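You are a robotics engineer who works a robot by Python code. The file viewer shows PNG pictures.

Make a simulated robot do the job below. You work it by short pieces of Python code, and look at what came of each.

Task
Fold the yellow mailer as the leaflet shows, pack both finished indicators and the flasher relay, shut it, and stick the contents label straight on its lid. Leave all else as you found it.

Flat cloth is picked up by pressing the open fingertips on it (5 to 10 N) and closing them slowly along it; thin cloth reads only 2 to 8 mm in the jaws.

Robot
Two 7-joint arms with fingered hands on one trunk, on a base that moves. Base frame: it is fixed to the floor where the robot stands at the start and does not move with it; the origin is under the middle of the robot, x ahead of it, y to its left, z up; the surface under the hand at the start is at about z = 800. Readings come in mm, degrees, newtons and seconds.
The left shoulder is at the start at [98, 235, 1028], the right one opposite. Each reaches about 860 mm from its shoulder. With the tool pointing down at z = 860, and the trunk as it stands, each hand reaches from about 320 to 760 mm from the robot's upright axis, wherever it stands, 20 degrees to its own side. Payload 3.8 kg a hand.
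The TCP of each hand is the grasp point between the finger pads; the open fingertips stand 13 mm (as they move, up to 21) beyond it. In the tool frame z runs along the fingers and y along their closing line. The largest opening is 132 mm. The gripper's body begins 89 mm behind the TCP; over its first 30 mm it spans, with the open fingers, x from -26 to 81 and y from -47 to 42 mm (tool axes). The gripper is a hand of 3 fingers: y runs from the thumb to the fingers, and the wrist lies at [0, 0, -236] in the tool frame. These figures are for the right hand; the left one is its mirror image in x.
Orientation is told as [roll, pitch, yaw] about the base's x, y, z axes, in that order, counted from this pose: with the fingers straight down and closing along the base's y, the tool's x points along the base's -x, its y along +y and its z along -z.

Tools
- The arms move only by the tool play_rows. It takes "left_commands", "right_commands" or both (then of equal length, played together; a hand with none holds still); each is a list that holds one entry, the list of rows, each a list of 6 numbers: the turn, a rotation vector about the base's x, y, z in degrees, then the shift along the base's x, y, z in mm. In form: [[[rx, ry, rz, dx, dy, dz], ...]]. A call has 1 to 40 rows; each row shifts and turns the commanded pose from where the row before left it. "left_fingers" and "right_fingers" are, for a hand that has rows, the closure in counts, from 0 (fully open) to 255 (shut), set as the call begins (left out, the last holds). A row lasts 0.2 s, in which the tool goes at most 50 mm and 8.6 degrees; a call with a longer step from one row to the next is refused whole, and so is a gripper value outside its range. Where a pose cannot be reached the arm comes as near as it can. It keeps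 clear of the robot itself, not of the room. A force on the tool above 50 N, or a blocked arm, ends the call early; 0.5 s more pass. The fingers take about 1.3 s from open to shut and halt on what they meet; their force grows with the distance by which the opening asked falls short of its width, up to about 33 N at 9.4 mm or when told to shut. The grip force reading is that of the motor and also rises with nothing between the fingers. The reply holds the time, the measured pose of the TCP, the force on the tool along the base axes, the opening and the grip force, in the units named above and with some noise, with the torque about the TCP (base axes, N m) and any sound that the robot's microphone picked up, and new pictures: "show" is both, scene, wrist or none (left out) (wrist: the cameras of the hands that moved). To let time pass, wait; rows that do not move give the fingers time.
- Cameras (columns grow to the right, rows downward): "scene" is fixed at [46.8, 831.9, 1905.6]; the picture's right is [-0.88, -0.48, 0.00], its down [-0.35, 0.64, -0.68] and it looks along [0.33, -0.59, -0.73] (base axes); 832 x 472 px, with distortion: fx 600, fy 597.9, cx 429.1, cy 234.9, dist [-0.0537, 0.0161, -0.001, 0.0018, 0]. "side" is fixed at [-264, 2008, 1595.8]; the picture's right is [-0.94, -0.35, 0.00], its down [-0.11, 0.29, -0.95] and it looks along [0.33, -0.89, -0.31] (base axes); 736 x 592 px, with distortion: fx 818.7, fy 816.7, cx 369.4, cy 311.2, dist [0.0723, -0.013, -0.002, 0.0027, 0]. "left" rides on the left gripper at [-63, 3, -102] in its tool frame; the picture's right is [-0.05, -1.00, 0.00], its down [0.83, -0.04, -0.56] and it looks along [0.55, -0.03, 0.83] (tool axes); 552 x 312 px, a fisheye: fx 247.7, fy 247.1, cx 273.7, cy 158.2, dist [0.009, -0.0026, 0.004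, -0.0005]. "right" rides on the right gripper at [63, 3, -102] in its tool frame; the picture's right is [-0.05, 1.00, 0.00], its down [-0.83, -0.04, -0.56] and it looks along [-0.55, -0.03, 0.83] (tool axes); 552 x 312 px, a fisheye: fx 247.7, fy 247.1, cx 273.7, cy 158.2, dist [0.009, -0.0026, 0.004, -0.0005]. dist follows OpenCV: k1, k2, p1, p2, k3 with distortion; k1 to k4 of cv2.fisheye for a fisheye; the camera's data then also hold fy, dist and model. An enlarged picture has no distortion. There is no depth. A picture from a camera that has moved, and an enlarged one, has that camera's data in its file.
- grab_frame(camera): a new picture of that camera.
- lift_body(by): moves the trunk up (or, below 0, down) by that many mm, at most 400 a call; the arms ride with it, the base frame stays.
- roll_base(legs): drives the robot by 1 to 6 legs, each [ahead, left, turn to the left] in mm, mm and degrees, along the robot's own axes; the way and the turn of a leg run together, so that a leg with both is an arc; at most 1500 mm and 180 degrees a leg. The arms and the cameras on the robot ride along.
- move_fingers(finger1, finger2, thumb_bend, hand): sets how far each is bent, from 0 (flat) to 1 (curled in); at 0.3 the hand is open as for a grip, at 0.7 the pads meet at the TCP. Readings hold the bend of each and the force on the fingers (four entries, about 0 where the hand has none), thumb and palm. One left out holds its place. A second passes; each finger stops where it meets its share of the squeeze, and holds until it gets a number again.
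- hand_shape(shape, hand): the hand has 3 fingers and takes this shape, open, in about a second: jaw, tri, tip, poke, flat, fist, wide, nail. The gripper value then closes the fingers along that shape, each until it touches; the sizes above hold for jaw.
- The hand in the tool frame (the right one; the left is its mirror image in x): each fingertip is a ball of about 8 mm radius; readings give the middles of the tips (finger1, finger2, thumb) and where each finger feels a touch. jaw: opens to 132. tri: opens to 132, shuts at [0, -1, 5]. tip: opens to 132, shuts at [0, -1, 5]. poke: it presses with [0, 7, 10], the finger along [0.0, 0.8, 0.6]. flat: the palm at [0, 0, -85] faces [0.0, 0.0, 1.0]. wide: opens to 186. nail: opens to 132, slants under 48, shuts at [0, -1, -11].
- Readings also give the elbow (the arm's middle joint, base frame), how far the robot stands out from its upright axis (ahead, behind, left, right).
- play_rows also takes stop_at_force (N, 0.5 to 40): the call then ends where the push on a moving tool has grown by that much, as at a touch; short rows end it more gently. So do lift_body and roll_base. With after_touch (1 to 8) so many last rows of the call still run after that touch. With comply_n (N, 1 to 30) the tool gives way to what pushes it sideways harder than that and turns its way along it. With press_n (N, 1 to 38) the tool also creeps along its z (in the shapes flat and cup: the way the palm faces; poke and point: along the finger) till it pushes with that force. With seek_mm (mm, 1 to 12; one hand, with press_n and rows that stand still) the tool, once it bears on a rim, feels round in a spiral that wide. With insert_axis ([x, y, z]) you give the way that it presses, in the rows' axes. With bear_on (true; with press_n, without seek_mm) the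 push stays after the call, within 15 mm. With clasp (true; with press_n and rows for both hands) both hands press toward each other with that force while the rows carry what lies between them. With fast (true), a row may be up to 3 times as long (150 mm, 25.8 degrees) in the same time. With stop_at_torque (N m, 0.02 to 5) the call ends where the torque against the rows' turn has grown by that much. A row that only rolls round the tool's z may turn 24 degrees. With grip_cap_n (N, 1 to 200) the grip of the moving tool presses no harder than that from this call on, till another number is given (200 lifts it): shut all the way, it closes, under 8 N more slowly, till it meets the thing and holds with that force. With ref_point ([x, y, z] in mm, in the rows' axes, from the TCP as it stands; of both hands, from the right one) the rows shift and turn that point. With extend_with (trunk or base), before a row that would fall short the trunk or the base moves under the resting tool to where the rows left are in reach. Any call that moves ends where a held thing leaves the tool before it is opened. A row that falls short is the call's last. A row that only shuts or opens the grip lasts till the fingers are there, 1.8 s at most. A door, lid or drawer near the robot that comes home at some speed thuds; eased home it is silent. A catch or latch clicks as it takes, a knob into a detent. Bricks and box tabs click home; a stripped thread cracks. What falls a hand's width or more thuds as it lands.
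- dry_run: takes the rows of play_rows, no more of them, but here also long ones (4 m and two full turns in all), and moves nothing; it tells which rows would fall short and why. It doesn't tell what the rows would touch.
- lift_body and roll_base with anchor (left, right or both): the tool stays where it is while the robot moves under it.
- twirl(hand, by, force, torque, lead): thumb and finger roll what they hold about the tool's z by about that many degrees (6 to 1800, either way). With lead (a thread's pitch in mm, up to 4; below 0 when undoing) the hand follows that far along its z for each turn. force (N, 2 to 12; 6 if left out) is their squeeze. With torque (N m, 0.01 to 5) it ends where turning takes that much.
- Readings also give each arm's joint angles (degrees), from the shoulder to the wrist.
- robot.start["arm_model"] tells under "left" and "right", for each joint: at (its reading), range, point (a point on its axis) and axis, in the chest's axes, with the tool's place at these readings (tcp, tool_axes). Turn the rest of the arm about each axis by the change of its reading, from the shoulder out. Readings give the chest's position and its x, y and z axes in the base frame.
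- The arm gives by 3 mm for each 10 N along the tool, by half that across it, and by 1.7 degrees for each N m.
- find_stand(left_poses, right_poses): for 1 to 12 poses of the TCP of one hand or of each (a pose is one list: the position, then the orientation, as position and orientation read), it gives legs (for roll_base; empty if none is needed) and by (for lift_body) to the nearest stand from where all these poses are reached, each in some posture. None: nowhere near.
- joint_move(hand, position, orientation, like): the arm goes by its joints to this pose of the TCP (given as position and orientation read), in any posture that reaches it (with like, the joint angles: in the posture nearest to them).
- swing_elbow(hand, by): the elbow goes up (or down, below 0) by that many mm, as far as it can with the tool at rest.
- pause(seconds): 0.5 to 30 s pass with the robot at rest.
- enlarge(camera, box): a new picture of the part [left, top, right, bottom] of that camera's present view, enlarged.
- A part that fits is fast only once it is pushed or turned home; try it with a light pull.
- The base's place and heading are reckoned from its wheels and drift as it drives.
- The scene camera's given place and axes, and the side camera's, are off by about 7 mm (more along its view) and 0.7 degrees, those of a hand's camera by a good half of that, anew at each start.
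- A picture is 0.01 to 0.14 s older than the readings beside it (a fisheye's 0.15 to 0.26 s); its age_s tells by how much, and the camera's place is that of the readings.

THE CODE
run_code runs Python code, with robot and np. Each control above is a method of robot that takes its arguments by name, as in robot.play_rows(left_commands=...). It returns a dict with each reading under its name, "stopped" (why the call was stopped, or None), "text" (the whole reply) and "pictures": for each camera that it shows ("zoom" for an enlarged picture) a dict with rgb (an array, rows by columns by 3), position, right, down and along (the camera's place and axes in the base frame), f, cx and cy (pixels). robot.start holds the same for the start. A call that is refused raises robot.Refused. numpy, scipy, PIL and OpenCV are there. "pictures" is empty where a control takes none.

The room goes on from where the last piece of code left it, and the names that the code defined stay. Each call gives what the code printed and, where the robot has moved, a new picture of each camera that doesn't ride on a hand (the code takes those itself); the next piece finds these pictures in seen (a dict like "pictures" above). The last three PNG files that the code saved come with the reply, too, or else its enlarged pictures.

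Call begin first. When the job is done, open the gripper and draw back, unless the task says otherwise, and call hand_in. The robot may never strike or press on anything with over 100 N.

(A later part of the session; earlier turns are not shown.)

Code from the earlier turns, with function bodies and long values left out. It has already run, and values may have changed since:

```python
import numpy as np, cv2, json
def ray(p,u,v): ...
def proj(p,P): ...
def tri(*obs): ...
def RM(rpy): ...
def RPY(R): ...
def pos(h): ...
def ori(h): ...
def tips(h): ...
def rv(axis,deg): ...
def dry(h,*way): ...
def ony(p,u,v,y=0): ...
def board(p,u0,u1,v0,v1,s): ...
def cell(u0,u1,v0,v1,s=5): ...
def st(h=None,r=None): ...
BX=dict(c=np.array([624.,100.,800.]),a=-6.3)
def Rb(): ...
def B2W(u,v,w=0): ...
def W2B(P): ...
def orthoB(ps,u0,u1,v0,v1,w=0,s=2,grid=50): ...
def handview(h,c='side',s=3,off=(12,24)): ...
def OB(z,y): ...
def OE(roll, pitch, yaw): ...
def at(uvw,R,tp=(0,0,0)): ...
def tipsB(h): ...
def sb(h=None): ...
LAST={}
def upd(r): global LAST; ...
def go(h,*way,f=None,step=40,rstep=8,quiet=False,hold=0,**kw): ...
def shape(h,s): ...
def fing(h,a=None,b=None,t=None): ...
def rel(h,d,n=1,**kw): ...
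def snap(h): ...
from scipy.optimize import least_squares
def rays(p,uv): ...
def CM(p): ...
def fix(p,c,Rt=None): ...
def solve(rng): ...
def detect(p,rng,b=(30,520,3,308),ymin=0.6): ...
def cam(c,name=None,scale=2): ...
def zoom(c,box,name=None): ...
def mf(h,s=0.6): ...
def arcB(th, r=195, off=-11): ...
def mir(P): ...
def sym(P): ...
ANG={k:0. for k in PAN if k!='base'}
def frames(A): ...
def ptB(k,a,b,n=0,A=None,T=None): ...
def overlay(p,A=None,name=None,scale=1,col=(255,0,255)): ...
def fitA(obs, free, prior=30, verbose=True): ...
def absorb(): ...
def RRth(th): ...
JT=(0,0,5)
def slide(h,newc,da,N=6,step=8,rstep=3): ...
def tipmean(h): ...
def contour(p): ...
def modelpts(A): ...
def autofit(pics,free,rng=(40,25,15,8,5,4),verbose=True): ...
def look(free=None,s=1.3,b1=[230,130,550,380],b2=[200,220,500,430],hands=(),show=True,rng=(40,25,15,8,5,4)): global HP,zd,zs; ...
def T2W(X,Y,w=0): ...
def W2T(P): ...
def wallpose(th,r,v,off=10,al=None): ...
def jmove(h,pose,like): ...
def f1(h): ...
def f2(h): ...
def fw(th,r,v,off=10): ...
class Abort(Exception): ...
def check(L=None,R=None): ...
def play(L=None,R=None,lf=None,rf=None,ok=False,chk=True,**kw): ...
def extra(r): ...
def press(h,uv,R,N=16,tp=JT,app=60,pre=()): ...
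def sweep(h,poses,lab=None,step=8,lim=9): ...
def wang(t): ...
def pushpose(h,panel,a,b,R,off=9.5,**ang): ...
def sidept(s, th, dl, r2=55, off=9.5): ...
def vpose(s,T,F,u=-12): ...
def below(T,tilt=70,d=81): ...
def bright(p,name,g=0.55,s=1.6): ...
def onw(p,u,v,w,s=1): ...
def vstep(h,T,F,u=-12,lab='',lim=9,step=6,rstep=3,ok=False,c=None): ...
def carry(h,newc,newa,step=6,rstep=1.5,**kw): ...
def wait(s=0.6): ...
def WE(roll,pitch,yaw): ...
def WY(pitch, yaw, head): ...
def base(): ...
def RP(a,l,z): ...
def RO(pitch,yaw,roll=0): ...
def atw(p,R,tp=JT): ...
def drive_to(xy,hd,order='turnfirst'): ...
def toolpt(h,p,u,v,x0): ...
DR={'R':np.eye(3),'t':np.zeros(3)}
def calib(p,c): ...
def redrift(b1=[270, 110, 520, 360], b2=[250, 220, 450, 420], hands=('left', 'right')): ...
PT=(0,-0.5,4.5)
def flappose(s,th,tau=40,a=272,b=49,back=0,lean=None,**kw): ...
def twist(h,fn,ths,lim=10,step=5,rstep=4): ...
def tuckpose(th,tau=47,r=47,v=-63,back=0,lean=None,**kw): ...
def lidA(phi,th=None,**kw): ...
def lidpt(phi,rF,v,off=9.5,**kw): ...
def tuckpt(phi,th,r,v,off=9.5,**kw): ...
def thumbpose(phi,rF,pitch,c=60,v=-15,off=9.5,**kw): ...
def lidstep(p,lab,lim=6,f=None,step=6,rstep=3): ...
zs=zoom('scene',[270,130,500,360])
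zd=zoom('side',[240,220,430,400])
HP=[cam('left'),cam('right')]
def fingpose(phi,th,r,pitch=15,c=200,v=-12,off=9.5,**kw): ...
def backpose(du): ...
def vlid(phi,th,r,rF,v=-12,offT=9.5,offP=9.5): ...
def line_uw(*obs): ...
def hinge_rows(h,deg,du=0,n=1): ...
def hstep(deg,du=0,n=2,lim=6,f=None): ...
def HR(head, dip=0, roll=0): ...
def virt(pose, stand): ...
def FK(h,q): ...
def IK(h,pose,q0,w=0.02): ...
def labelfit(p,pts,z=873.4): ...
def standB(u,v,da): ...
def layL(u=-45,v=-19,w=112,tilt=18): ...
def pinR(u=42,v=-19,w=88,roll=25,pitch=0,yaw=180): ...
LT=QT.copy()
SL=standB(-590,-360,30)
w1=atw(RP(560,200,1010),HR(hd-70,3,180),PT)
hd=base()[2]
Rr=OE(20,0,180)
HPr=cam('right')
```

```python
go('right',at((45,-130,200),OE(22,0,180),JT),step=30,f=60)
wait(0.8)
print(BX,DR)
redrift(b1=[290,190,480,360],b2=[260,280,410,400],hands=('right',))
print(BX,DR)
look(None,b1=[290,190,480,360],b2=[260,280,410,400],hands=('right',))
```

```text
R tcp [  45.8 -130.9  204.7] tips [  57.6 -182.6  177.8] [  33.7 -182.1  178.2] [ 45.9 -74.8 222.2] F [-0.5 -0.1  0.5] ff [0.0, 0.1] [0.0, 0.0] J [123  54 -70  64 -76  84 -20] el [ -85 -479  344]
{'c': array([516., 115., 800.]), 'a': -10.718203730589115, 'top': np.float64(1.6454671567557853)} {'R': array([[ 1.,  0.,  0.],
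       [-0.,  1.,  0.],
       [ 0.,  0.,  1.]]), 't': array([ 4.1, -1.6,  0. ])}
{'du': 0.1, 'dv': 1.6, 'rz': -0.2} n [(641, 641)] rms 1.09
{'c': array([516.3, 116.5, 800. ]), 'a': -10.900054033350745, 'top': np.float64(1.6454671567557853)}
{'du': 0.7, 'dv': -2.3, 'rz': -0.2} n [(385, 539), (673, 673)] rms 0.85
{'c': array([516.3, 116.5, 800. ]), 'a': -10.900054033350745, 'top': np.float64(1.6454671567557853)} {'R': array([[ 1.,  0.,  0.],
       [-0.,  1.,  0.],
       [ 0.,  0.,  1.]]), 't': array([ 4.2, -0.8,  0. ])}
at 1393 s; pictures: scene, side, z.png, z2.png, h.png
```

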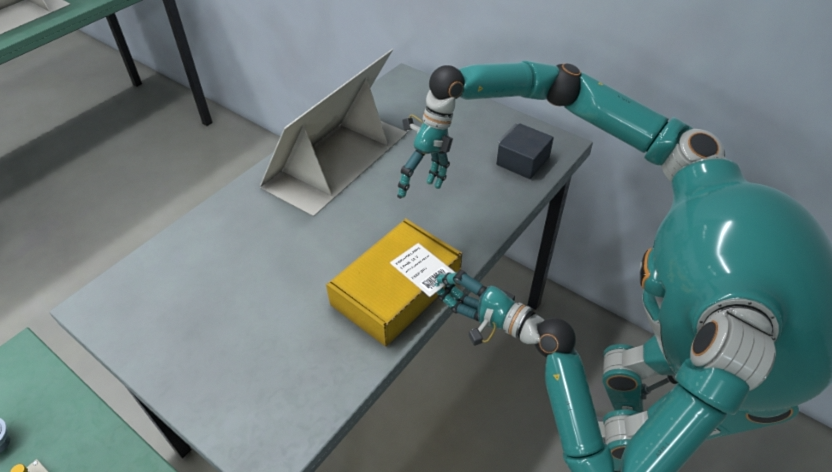

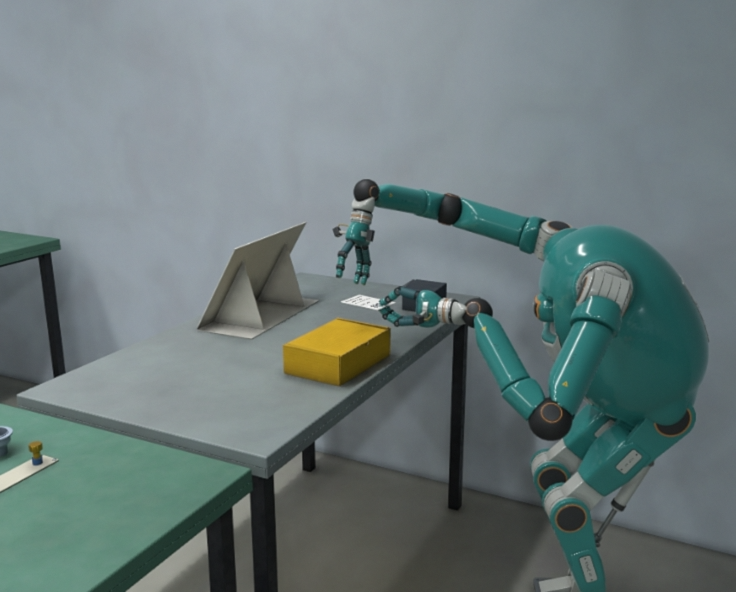

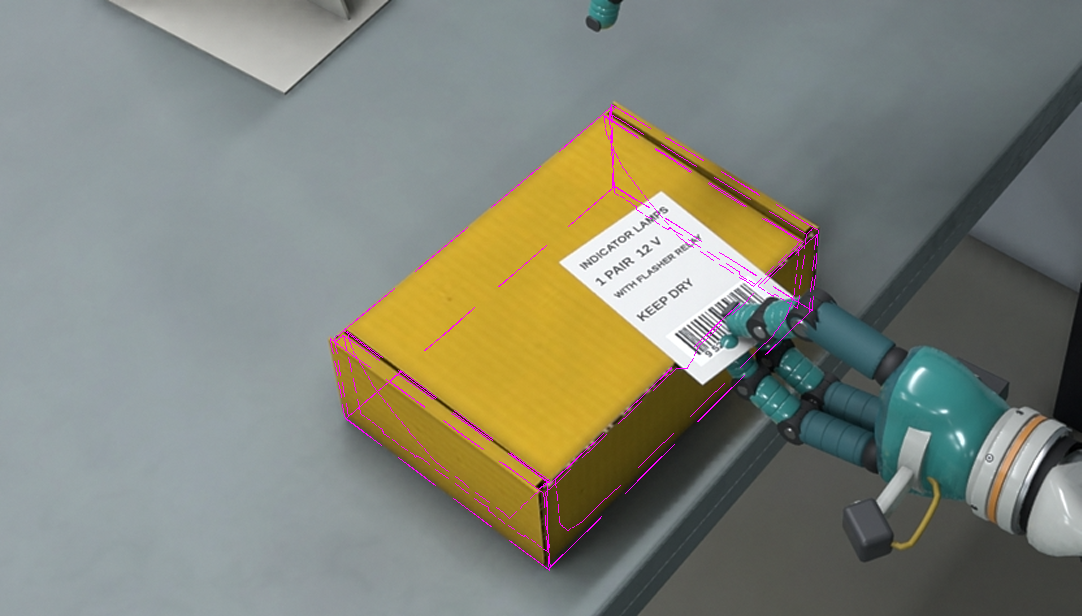

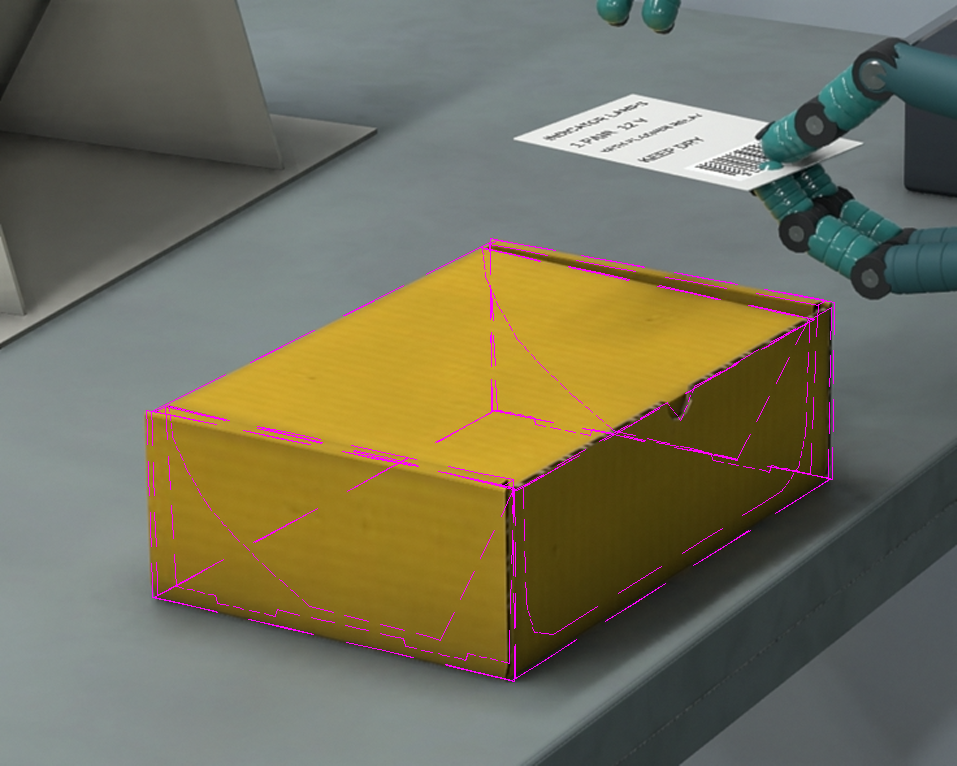

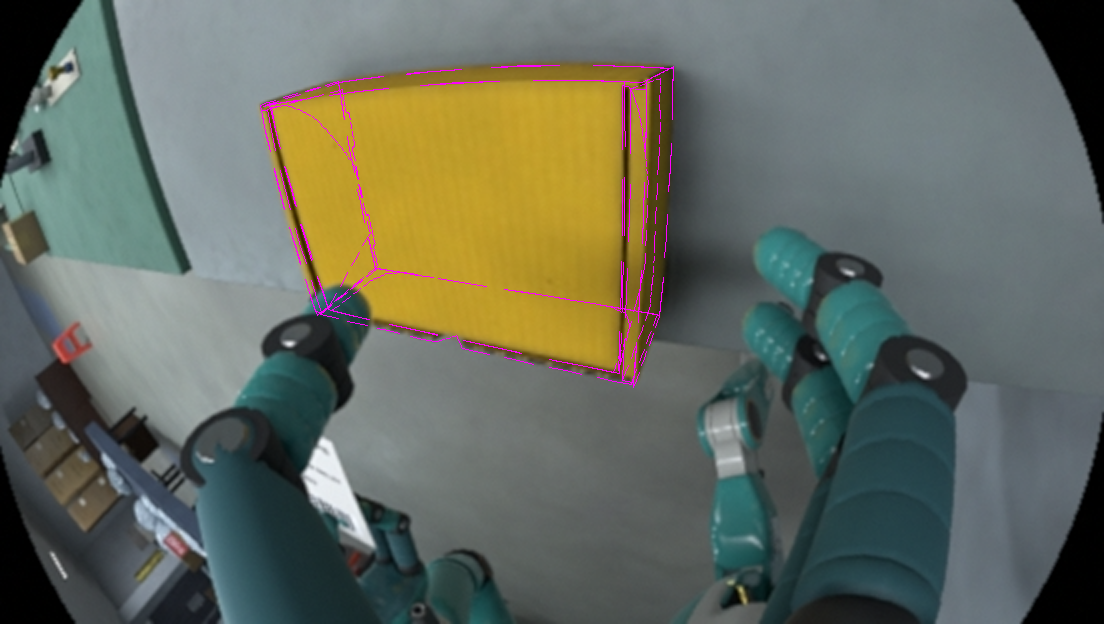

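```python
s=1.3
A={'fl':((560,262),(513,139)),'fr':((661,192),(633,94)),'nl':((703,384),(750,190))}
P=pos('left'); R=ori('left'); LC={}
for k,(a,b) in A.items():
    X,er=tri((zs,a[0]/s,a[1]/s),(zd,b[0]/s,b[1]/s)); LC[k]=X
    print(k,W2B(X).round(1),er,((X-P)@R).round(1))
print(LT.round(1))
ax=LC['fl']-LC['nl']; print(np.linalg.norm(ax),np.linalg.norm(LC['fl']-LC['fr']))
a=ax@Rb(); print('heading',np.degrees(np.arctan2(a[1],a[0])),'dip',-np.degrees(np.arctan2(a[2],np.hypot(a[0],a[1]))))
a=(LC['fl']-LC['fr'])@Rb(); print('cross',np.degrees(np.arctan2(a[1],a[0]))-90,np.degrees(np.arctan2(a[2],np.hypot(a[0],a[1]))))
a=R[:,2]@Rb(); print('hand heading',np.degrees(np.arctan2(a[1],a[0])))
# where are the fingertips in these pictures
print(proj(zs,tips('left'))*s,proj(zd,tips('left'))*s)
```

```text
fl [-48.3  65.4 196.6] [0.1, 0.1] [-16.9  -2.2 112.8]
fr [-57.9  -8.5 197.4] [0.2, 0.2] [56.  -2.3 96.8]
nl [-161.2   79.9  197.9] [0.5, 0.5] [-40.9   2.2   1.6]
[[-38.9  -1.   -1.3]
 [ 33.4  -0.  -17.4]
 [ 57.6  -5.8  93.1]
 [-15.6  -6.7 109.1]]
113.86696254761445 74.55378077351487
heading -7.2907697032465855 dip 0.6483558991202719
cross -7.47252948354307 -0.6025307899851574
hand heading 4.905119812229979
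[[732.1 349.4]
 [755.9 320.3]
 [743.6 322. ]] [[776.  175.7]
 [800.2 158.5]
 [787.  139.5]]
at 1393 s; pictures: none, as the robot has not moved
```

```python
dT=np.array([23.9,-4.9,111.0]); dT/=np.linalg.norm(dT)
cT=np.array([-72.7,-0.5,16.0]); cT-=dT*(cT@dT); cT/=np.linalg.norm(cT)
LF=np.stack([dT,cT,np.cross(dT,cT)],1)      # label axes (along, left, up) in the tool frame
print(LF.round(3))
FT=np.array([20.5,-5.6,102.5])               # middle of the far edge in the tool frame
def labpose(tilt=20,dz=0,du=0,dv=0,dyaw=0,roll=0):
    Rl=Rb()@rv([0,0,1],dyaw)@rv([0,1,0],tilt)@rv([1,0,0],roll); R=Rl@LF.T
    return at((56.8+du,-19+dv,80.6+dz),R,FT)
pz=labpose(20,0); print(W2B(pz[0]),RPY(pz[1]))
way=[labpose(8,80,-50,20),labpose(20,25)]
go('left',*way,step=15,rstep=2.5)
wait(0.8)
look(None,b1=[320,200,480,330],b2=[290,270,410,390],hands=('right',))
print(LAST['left_finger forces'])
```

```text
[[ 0.2 -1.  -0. ]
 [-0.  -0.  -1. ]
 [ 1.   0.2 -0. ]]
[-41.9 -20.5 115.4] [-67.9  -4.3  90.5]
L tcp [-42.6 -20.8 140.3] tips [-43.5  -8.6 135.4] [-38.3 -31.3 133.8] [-37.  -19.4 144.9] F [ 0.   0.3 -0.2] ff [5.9, 5.9] [11.7, 0.0] J [  70   26  -27  114    6  -78 -146] el [-460   58   51]
[5.9, 5.9, 0.0, 0.2, 11.8, 0.0]
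at 1396 s; pictures: scene, side, z.png, z2.png, h.png
```

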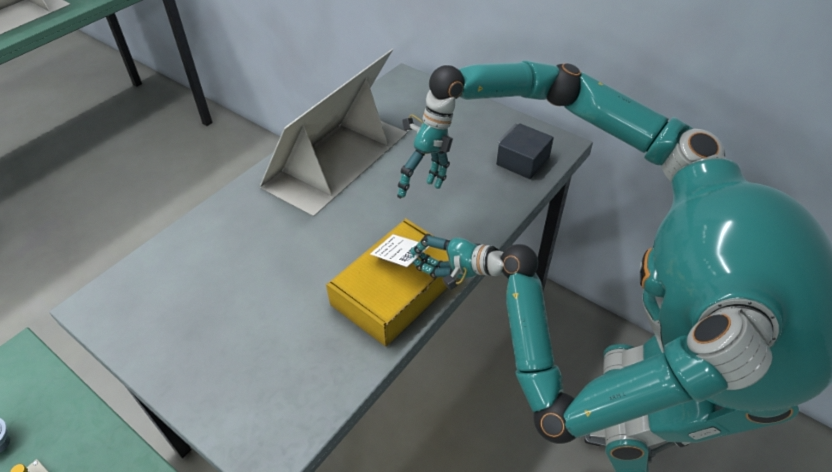

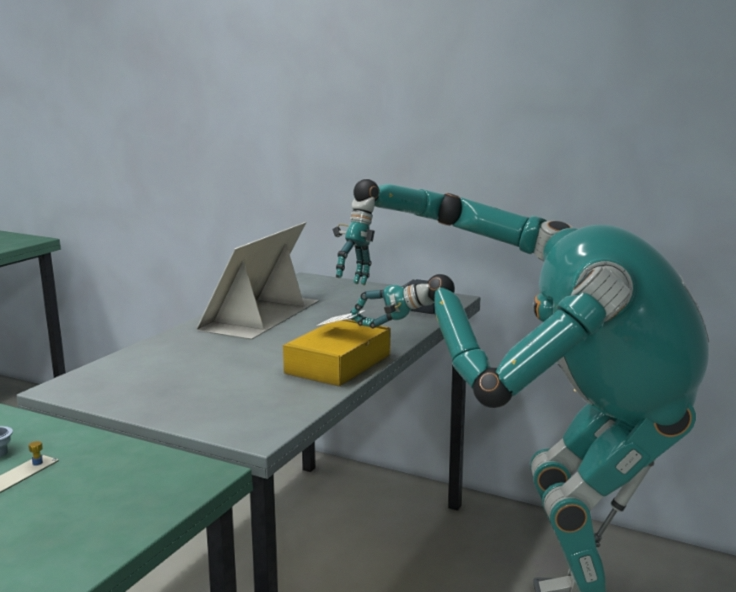

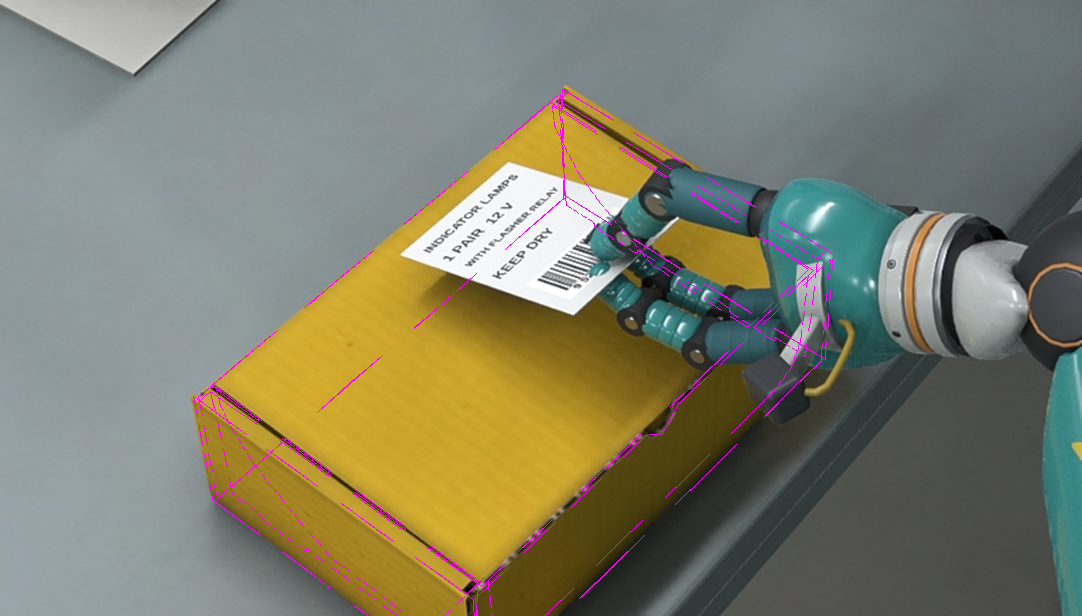

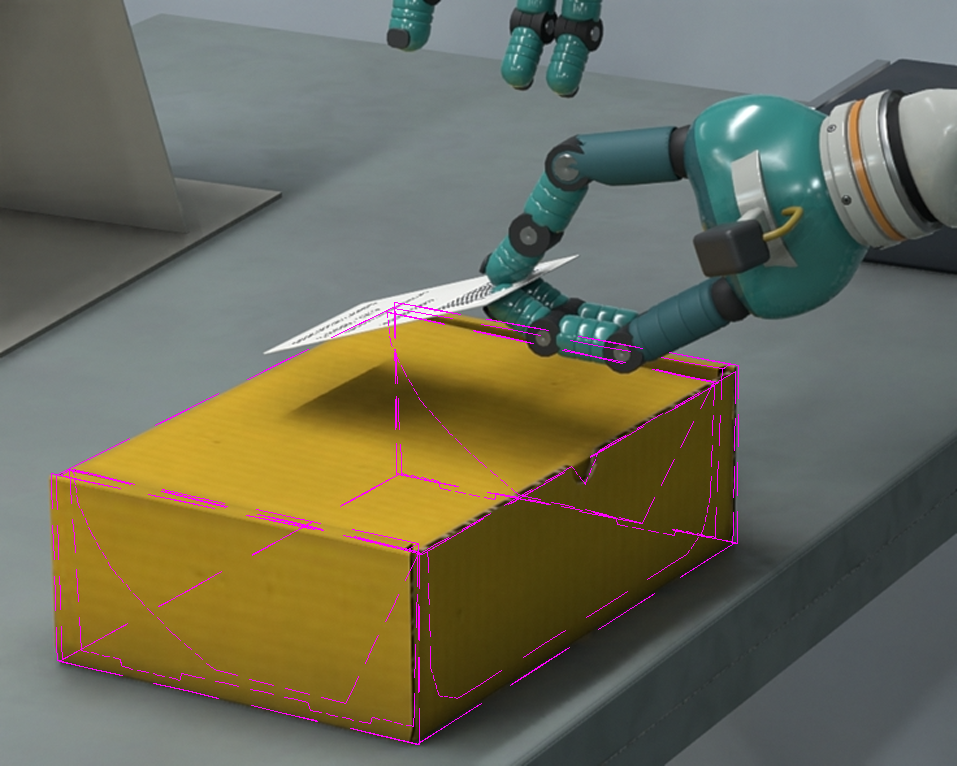

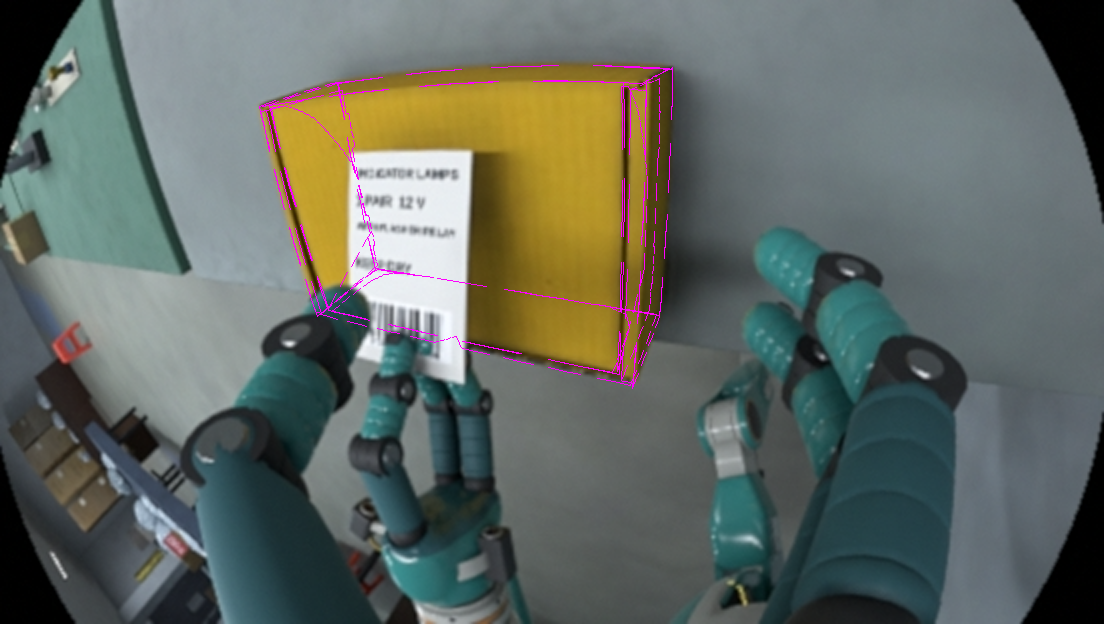

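```python
LL,LW=113.7,74.8
def labcorners(x):
    # x: far edge middle (u,v,w), yaw, tilt, roll in the box frame
    Rl=rv([0,0,1],x[3])@rv([0,1,0],x[4])@rv([1,0,0],x[5])
    C={'fl':(0,LW/2,0),'fr':(0,-LW/2,0),'nl':(-LL,LW/2,0),'nr':(-LL,-LW/2,0)}
    return {k:B2W(*(np.array(x[:3])+Rl@np.array(c))) for k,c in C.items()}
def labfit(obs,x0=(57,-19,90,0,20,0)):
    def res(x):
        C=labcorners(x); out=[]
        for p,s,d in obs:
            for k,uv in d.items():
                o,w=ray(p,uv[0]/s,uv[1]/s); D=C[k]-o; out+=list(D-w*(D@w))
        return np.array(out)
    S=least_squares(res,x0); print('far mid',S.x[:3].round(1),'yaw,tilt,roll',S.x[3:].round(1),'rms',np.sqrt((S.fun**2).mean()*3).round(2)); return S.x
o1=(zs,1.3,{'fl':(401,254),'fr':(509,163),'nl':(574,315)})
o2=(zd,1.3,{'fl':(264,353),'fr':(361,303),'nr':(579,255)})
o3=(HP[0],2,{'fl':(351,152),'fr':(472,151),'nr':(464,382)})
labfit([o1,o2]); labfit([o1,o2,o3]); labfit([o1,o3]);
```

```text
far mid [ 56.9 -19.  104. ] yaw,tilt,roll [-0.1 19.9 -0.4] rms 0.39
far mid [ 56.1 -17.5 105.1] yaw,tilt,roll [ 0.3 19.6  0.2] rms 0.86
far mid [ 56.1 -17.5 105.6] yaw,tilt,roll [ 0.2 19.2  0.7] rms 0.82
at 1396 s; pictures: none, as the robot has not moved
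```

```python
shape('poke','right') if False else None
```

```text
at 1396 s; pictures: none, as the robot has not moved
```

```python
go('right',at((48,-110,170),OE(35,-5,180),JT),step=25,rstep=5)
r=upd(robot.hand_shape(shape='poke',hand='right')); wait(0.6); sb('right')
print(LAST['right_fingertips'],LAST['right_bend'])
z0=zoom('scene',[320,120,500,330],'z0.png'); z1=zoom('side',[280,230,420,390],'z1.png'); p=cam('right','h.png')
```

```text
R tcp [  47.9 -113.7  176. ] tips [  60.2 -158.6  139. ] [  36.4 -157.1  137.8] [ 48.2 -63.  205.7] F [-0.2 -0.6  0.1] ff [0.1, 0.1] [0.0, 0.0] J [114  61 -67  80 -80  65 -14] el [ -74 -523  313]
R tcp [  47.7 -113.8  175.8] tips [  58.6 -137.4  184.2] [  34.1 -137.7  182. ] [  46.2 -145.   173.4] F [-0.3  0.1 -0.1] ff [0.1, 0.0] [0.1, 0.0] J [114  61 -67  80 -80  65 -14] el [ -74 -523  313]
[[12.5, 14.7, -19.4], [-12.0, 16.1, -19.8], [-0.2, 27.0, -15.9]] [0.73, 0.73, 1.0]
at 1399 s; pictures: scene, side, z0.png, z1.png, h.png
```

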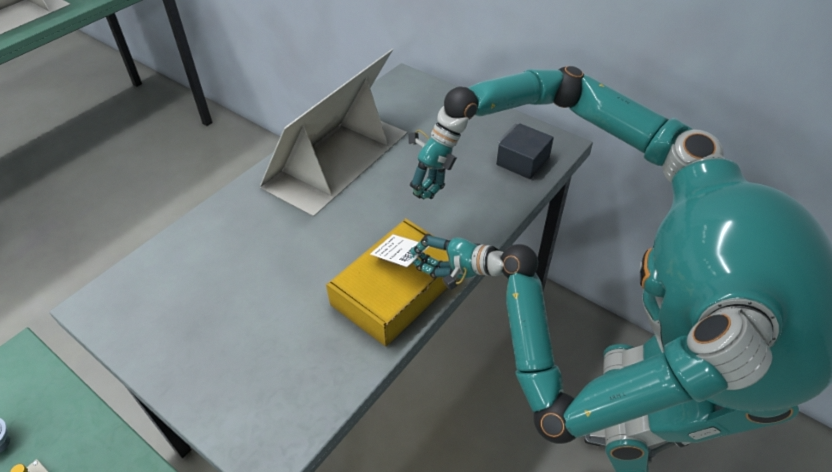

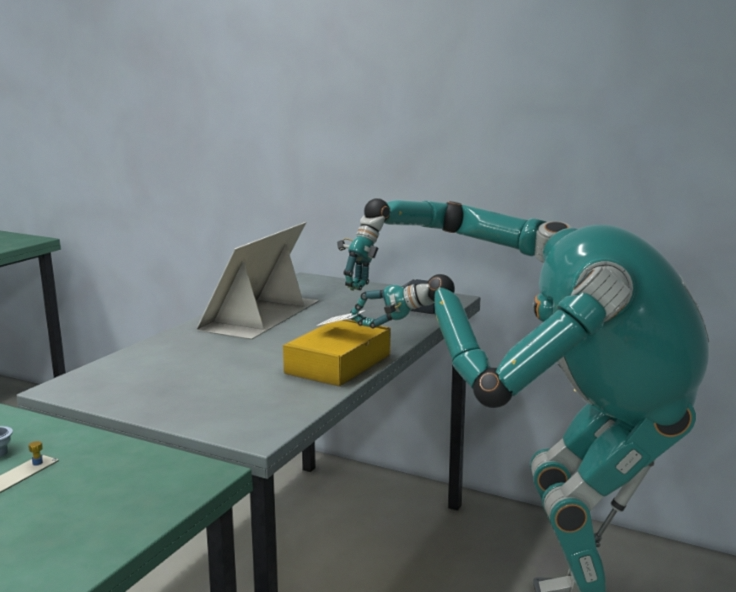

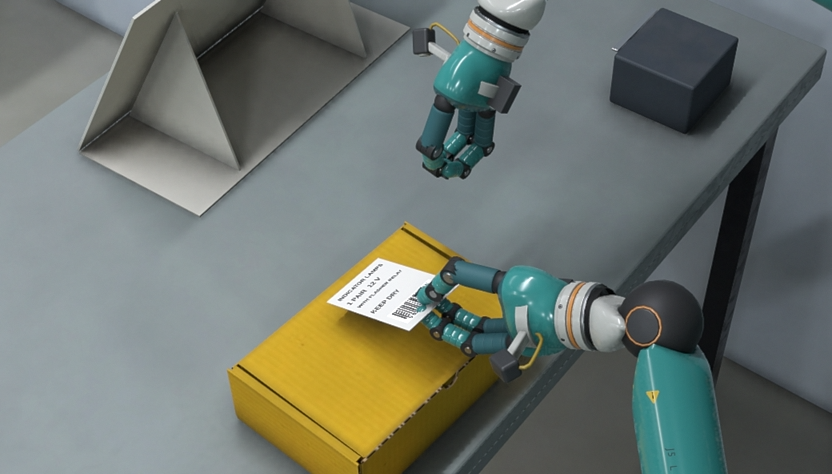

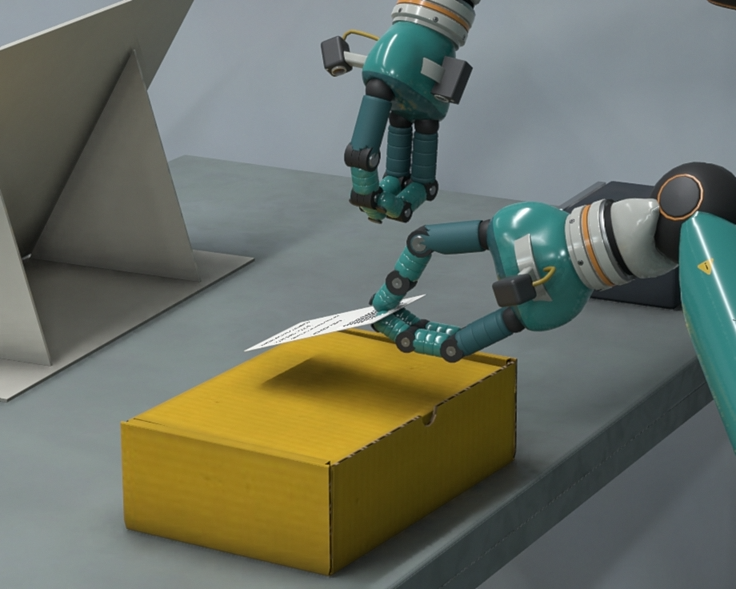

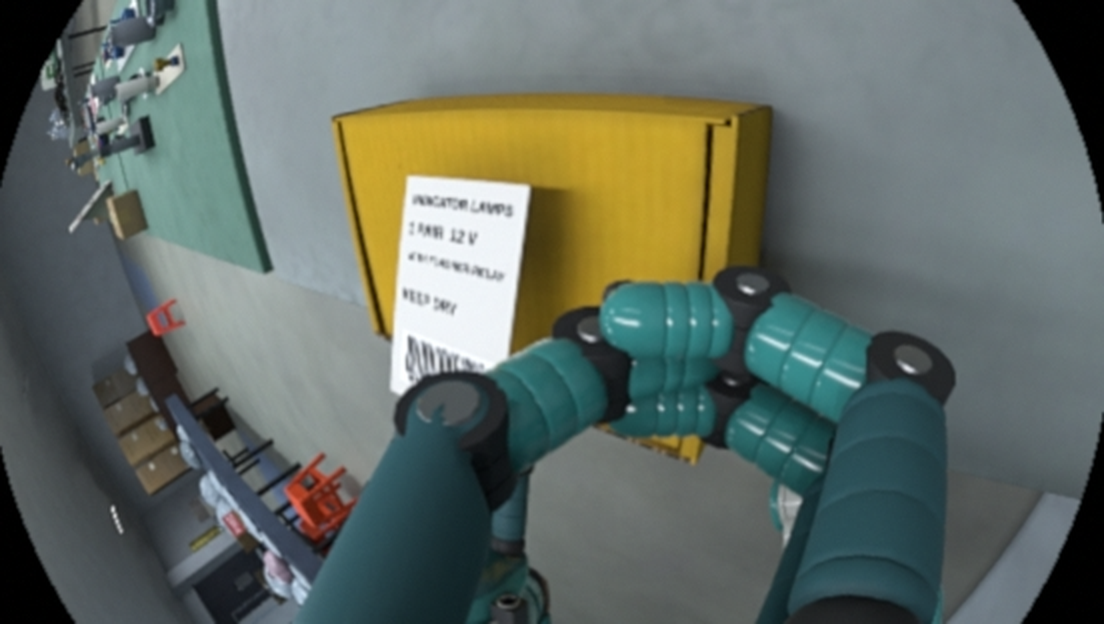

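```python
print(LAST['right_finger forces'],LAST['right_touch'])
shape('right','jaw'); wait(0.6); sb('right')
print(LAST['right_fingertips'],LAST['right_bend'])
rel('right',(0,0,0),2,f=245,ok=True); wait(0.6)
print(LAST['right_fingertips'],LAST['right_bend'])
z1=zoom('side',[280,230,420,390],'z1.png'); p=cam('right','h.png')
```

```text
Traceback (most recent call last):
  File "code168", line 1, in <module>
    print(LAST['right_finger forces'],LAST['right_touch'])
                                      ~~~~^^^^^^^^^^^^^^^
KeyError: 'right_touch'
at 1399 s; pictures: none, as the robot has not moved
```

```python
shape('right','jaw'); wait(0.6); sb('right')
print(LAST['right_fingertips'],LAST['right_bend'])
rel('right',(0,0,0),2,f=245,ok=True); wait(0.6)
print(LAST['right_fingertips'],LAST['right_bend'])
z1=zoom('side',[280,230,420,390],'z1.png'); p=cam('right','h.png')
```

```text
R tcp [  47.7 -113.8  175.8] tips [  60.3 -172.2  130.6] [  35.6 -171.1  129.3] [ 48.1 -49.4 214.8] F [-0.   0.   0.3] ff [0.0, 0.0] [0.1, 0.0] J [114  61 -67  80 -80  65 -14] el [ -74 -523  313]
[[12.2, 73.8, 4.9], [-12.6, 73.6, 4.6], [0.2, -75.1, 4.6]] [0.3, 0.3, 0.31]
R tcp [  47.7 -113.8  175.8] tips [  60.4 -120.1  165.8] [  35.5 -118.4  165. ] [  48.4 -101.6  179.1] F [0.1 0.  0.1] ff [0.1, 0.0] [0.1, 0.1] J [114  61 -67  80 -80  65 -14] el [ -74 -523  313]
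[[12.3, 10.9, 5.6], [-12.6, 9.9, 5.2], [0.4, -11.9, 4.3]] [0.69, 0.69, 0.68]
at 1405 s; pictures: scene, side, z1.png, h.png
```

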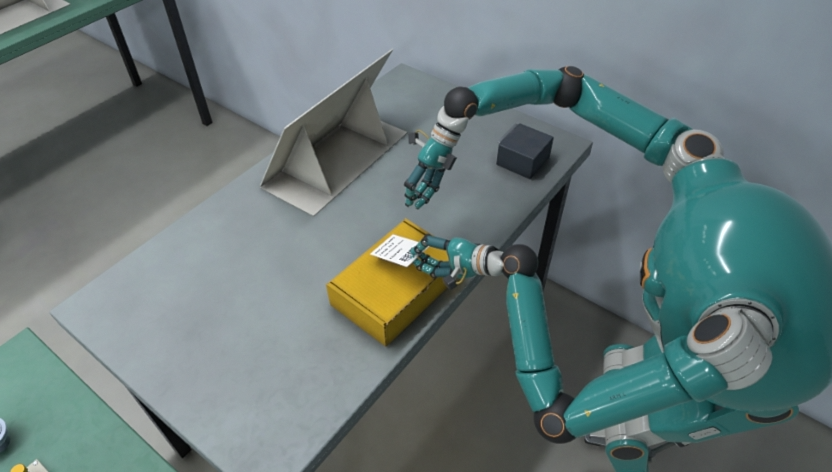

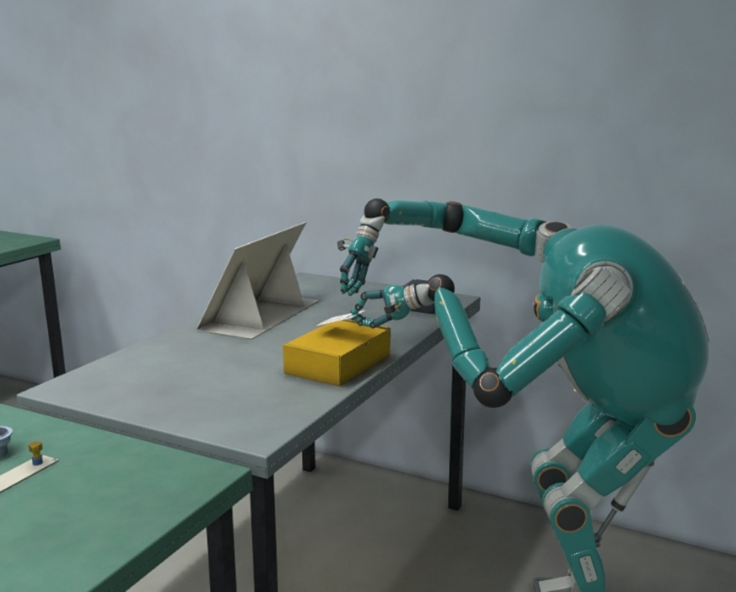

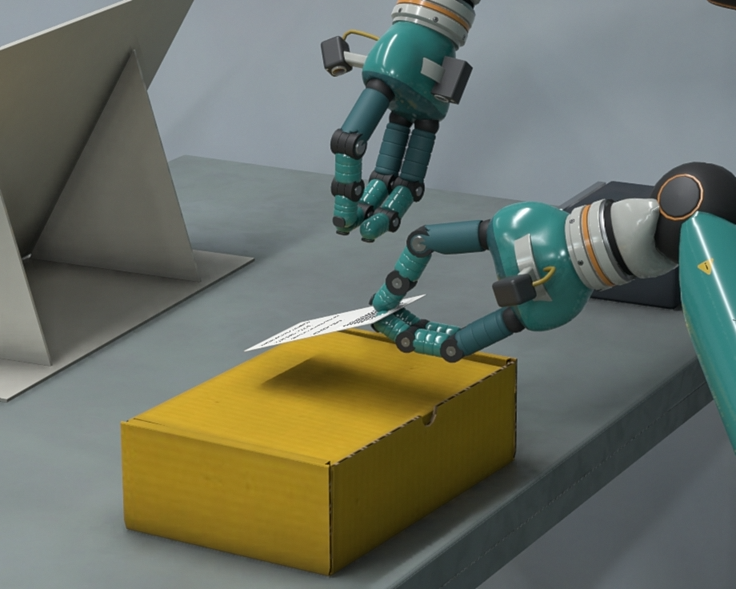

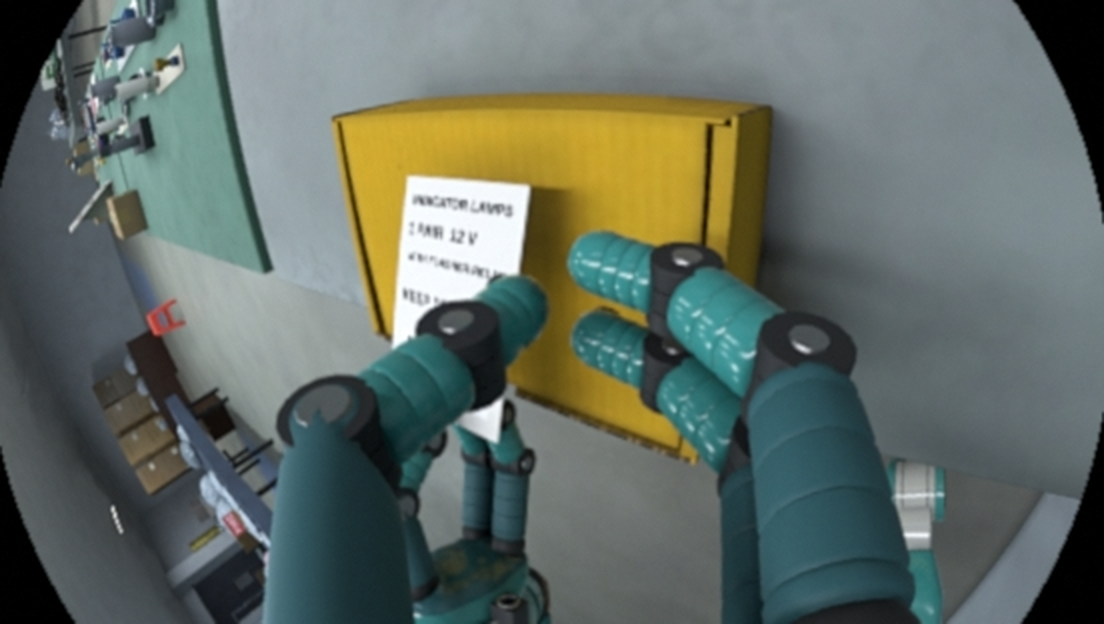

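```python
go('left',labpose(20,5.5),step=4,stop_at_force=2.5)
print(mf('left',0.8))
zs=zoom('scene',[345,215,455,295],'z0.png'); zd=zoom('side',[300,295,400,365],'z1.png'); pr=cam('right','h.png'); pl=cam('left')
```

```text
L tcp [-40.5 -18.7 119.1] tips [-41.4  -6.6 114.1] [-36.4 -29.3 112.6] [-34.9 -17.4 123.7] F [ 0.4 -0.1  0.5] ff [6.0, 5.9] [11.9, 0.0] J [  68   26  -28  113    5  -75 -147] el [-468   56   43]
[-0.  -0.3 -0.2]
at 1407 s; pictures: scene, side, z0.png, z1.png, h.png
```

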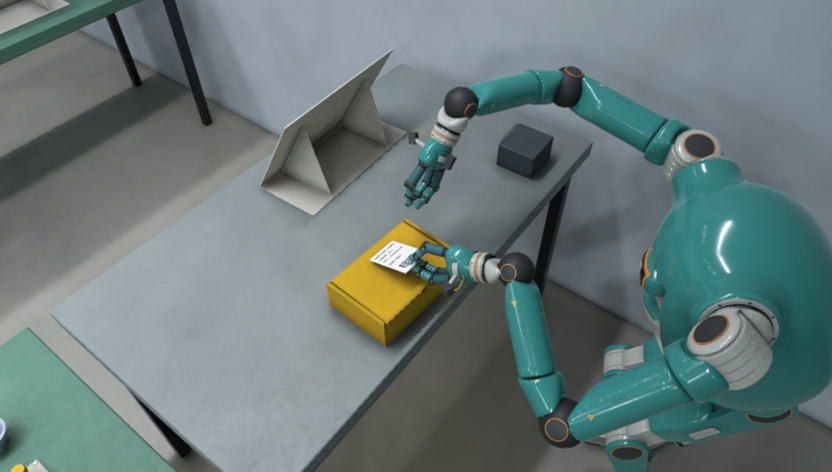

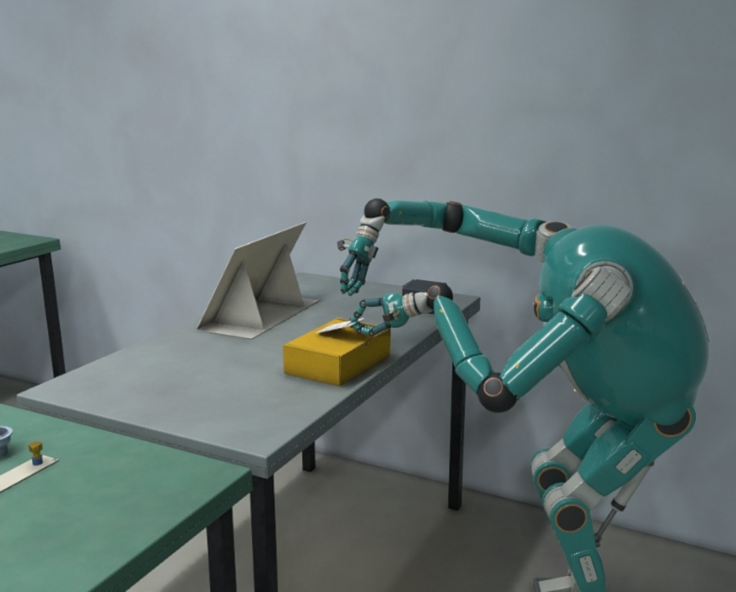

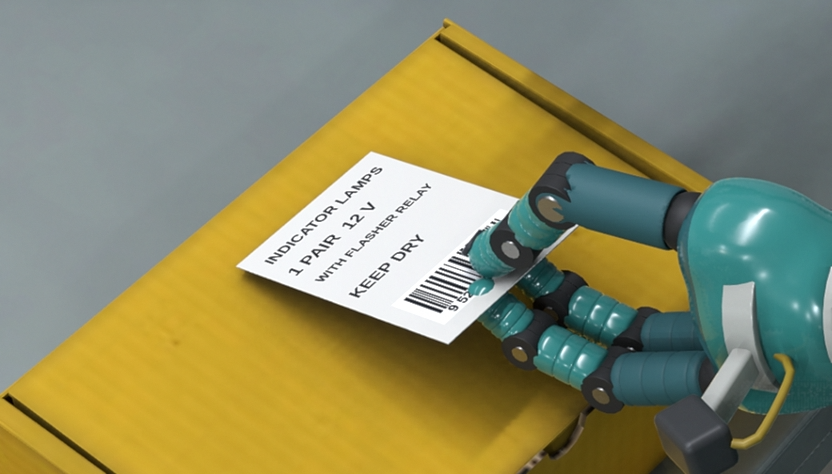

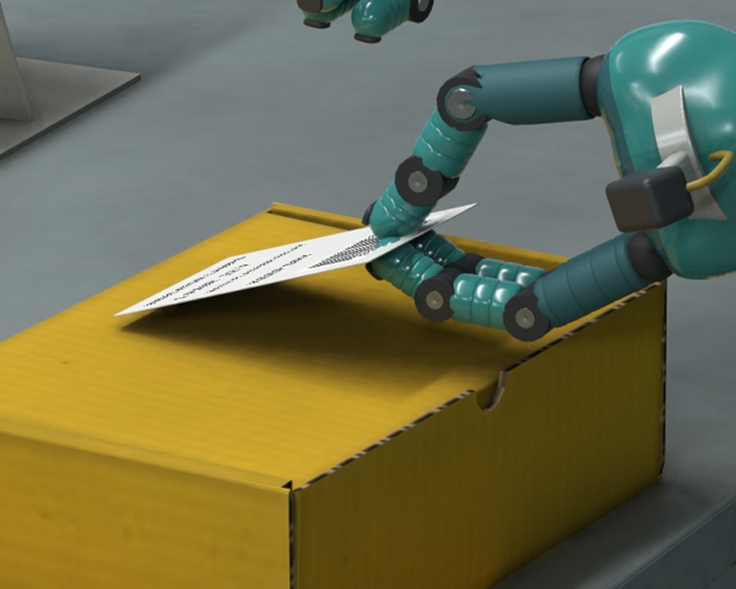

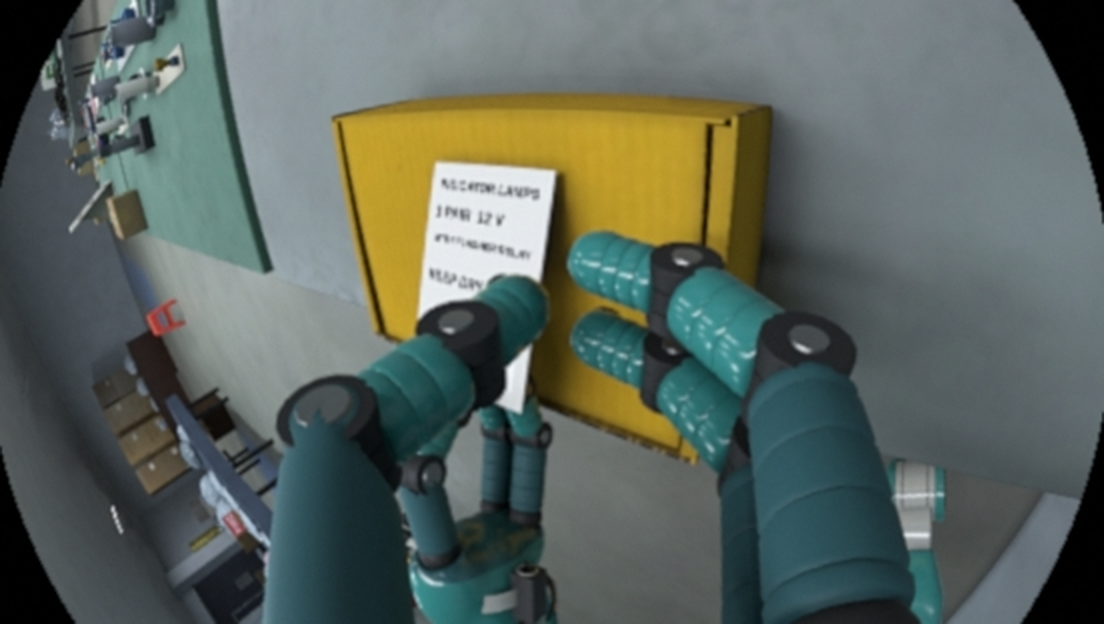

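```python
o1=(zs,1,{'fl':(236,266),'fr':(371,152),'nl':(449,344)})
o2=(zd,1,{'fl':(113,315),'nr':(477,204)})
o3=(pr,2,{'fl':(437,162),'fr':(556,171),'nr':(521,413)})
labfit([o1,o2]); labfit([o1,o2,o3])
for a,b in [((519,351),(433,300)),((601,394),(524,318))]:
    X,er=tri((zs,*a),(zd,*b)); print(W2B(X).round(1),er,((X-pos('left'))@ori('left')).round(1))
# lid corners for the true lid heights
for nm,a,b in [('back right',(437,38),(272,212))]:
    X,er=tri((zs,*a),(zd,*b)); print(nm,W2B(X).round(1),er)
```

```text
far mid [ 58.8 -17.3  83.3] yaw,tilt,roll [-0.5 19.8 -0.2] rms 0.45
far mid [ 58.  -16.   84.4] yaw,tilt,roll [-0.2 19.6 -0. ] rms 0.81
[-58.8  -4.7 102.2] [0.0, 0.0] [-15.9  22.4  -7.1]
[-92.6  -9.7 100. ] [0.2, 0.2] [-17.4  37.4 -37.9]
back right [  81.9 -121.1   78.4] [0.5, 0.5]
at 1407 s; pictures: none, as the robot has not moved
```

```python
F0=mf('left',1.0); T0=np.array(LAST['left_torque']); print(F0)
p0=pos('left').copy()
rel('left',(-1.0,-1.2,-2.5),2,stop_at_force=2.0,ok=True)
for k in range(4):
    F=mf('left',0.8); print(k,(pos('left')-p0)@Rb(),F-F0,LAST['left_torque'],LAST['left_finger forces'],LAST['left_touch'])
    if (F-F0)[2]>0.4 or k==3: break
    rel('left',(0,0,-1.1),1,quiet=True,ok=True)
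zs=zoom('scene',[345,215,455,295],'z0.png'); zd=zoom('side',[300,295,400,365],'z1.png'); pr=cam('right','h.png'); pl2=cam('left')
```

```text
[-0.3  0.1  0.1]
L tcp [-41.1 -19.  119.1] tips [-41.9  -6.9 114.1] [-36.9 -29.6 112.6] [-35.5 -17.7 123.7] F [ 0.3  0.4 -0.5] ff [6.0, 6.0] [11.8, 0.0] J [  67   26  -28  114    5  -75 -147] el [-470   54   43]
0 [-0.4 -0.5  0.1] [ 0.2 -0.4  0.2] [-0.01, -0.01, 0.0] [5.9, 5.9, 0.1, 0.0, 11.8, 0.0] [[-11.1, -1.3, 4.5], [10.8, -1.0, 3.6], [-0.7, -1.0, 4.0]]
1 [-1.6 -2.6 -3. ] [ 0.3 -0.1 -0.1] [-0.02, -0.05, -0.01] [5.7, 5.9, 0.0, 0.0, 11.5, 0.0] [[-11.9, -1.2, 4.6], [11.2, -1.3, 4.9], [0.0, -1.1, 3.8]]
2 [-0.8 -1.7 -3.9] [ 0.   0.1 -0.1] [-0.01, 0.0, 0.0] [5.6, 5.9, 0.0, 0.0, 11.6, 0.0] [[-11.6, -0.9, 3.5], [11.3, -0.8, 3.8], [-0.2, -0.9, 3.6]]
3 [-0.8 -0.9 -5.6] [ 0.2 -0.4  0.2] [0.06, 0.0, -0.01] [5.7, 5.9, 0.1, 0.1, 11.8, 0.1] [[-10.6, -1.2, 4.3], [11.1, -0.6, 3.7], [0.7, -1.4, 3.6]]
at 1413 s; pictures: scene, side, z0.png, z1.png, h.png
```

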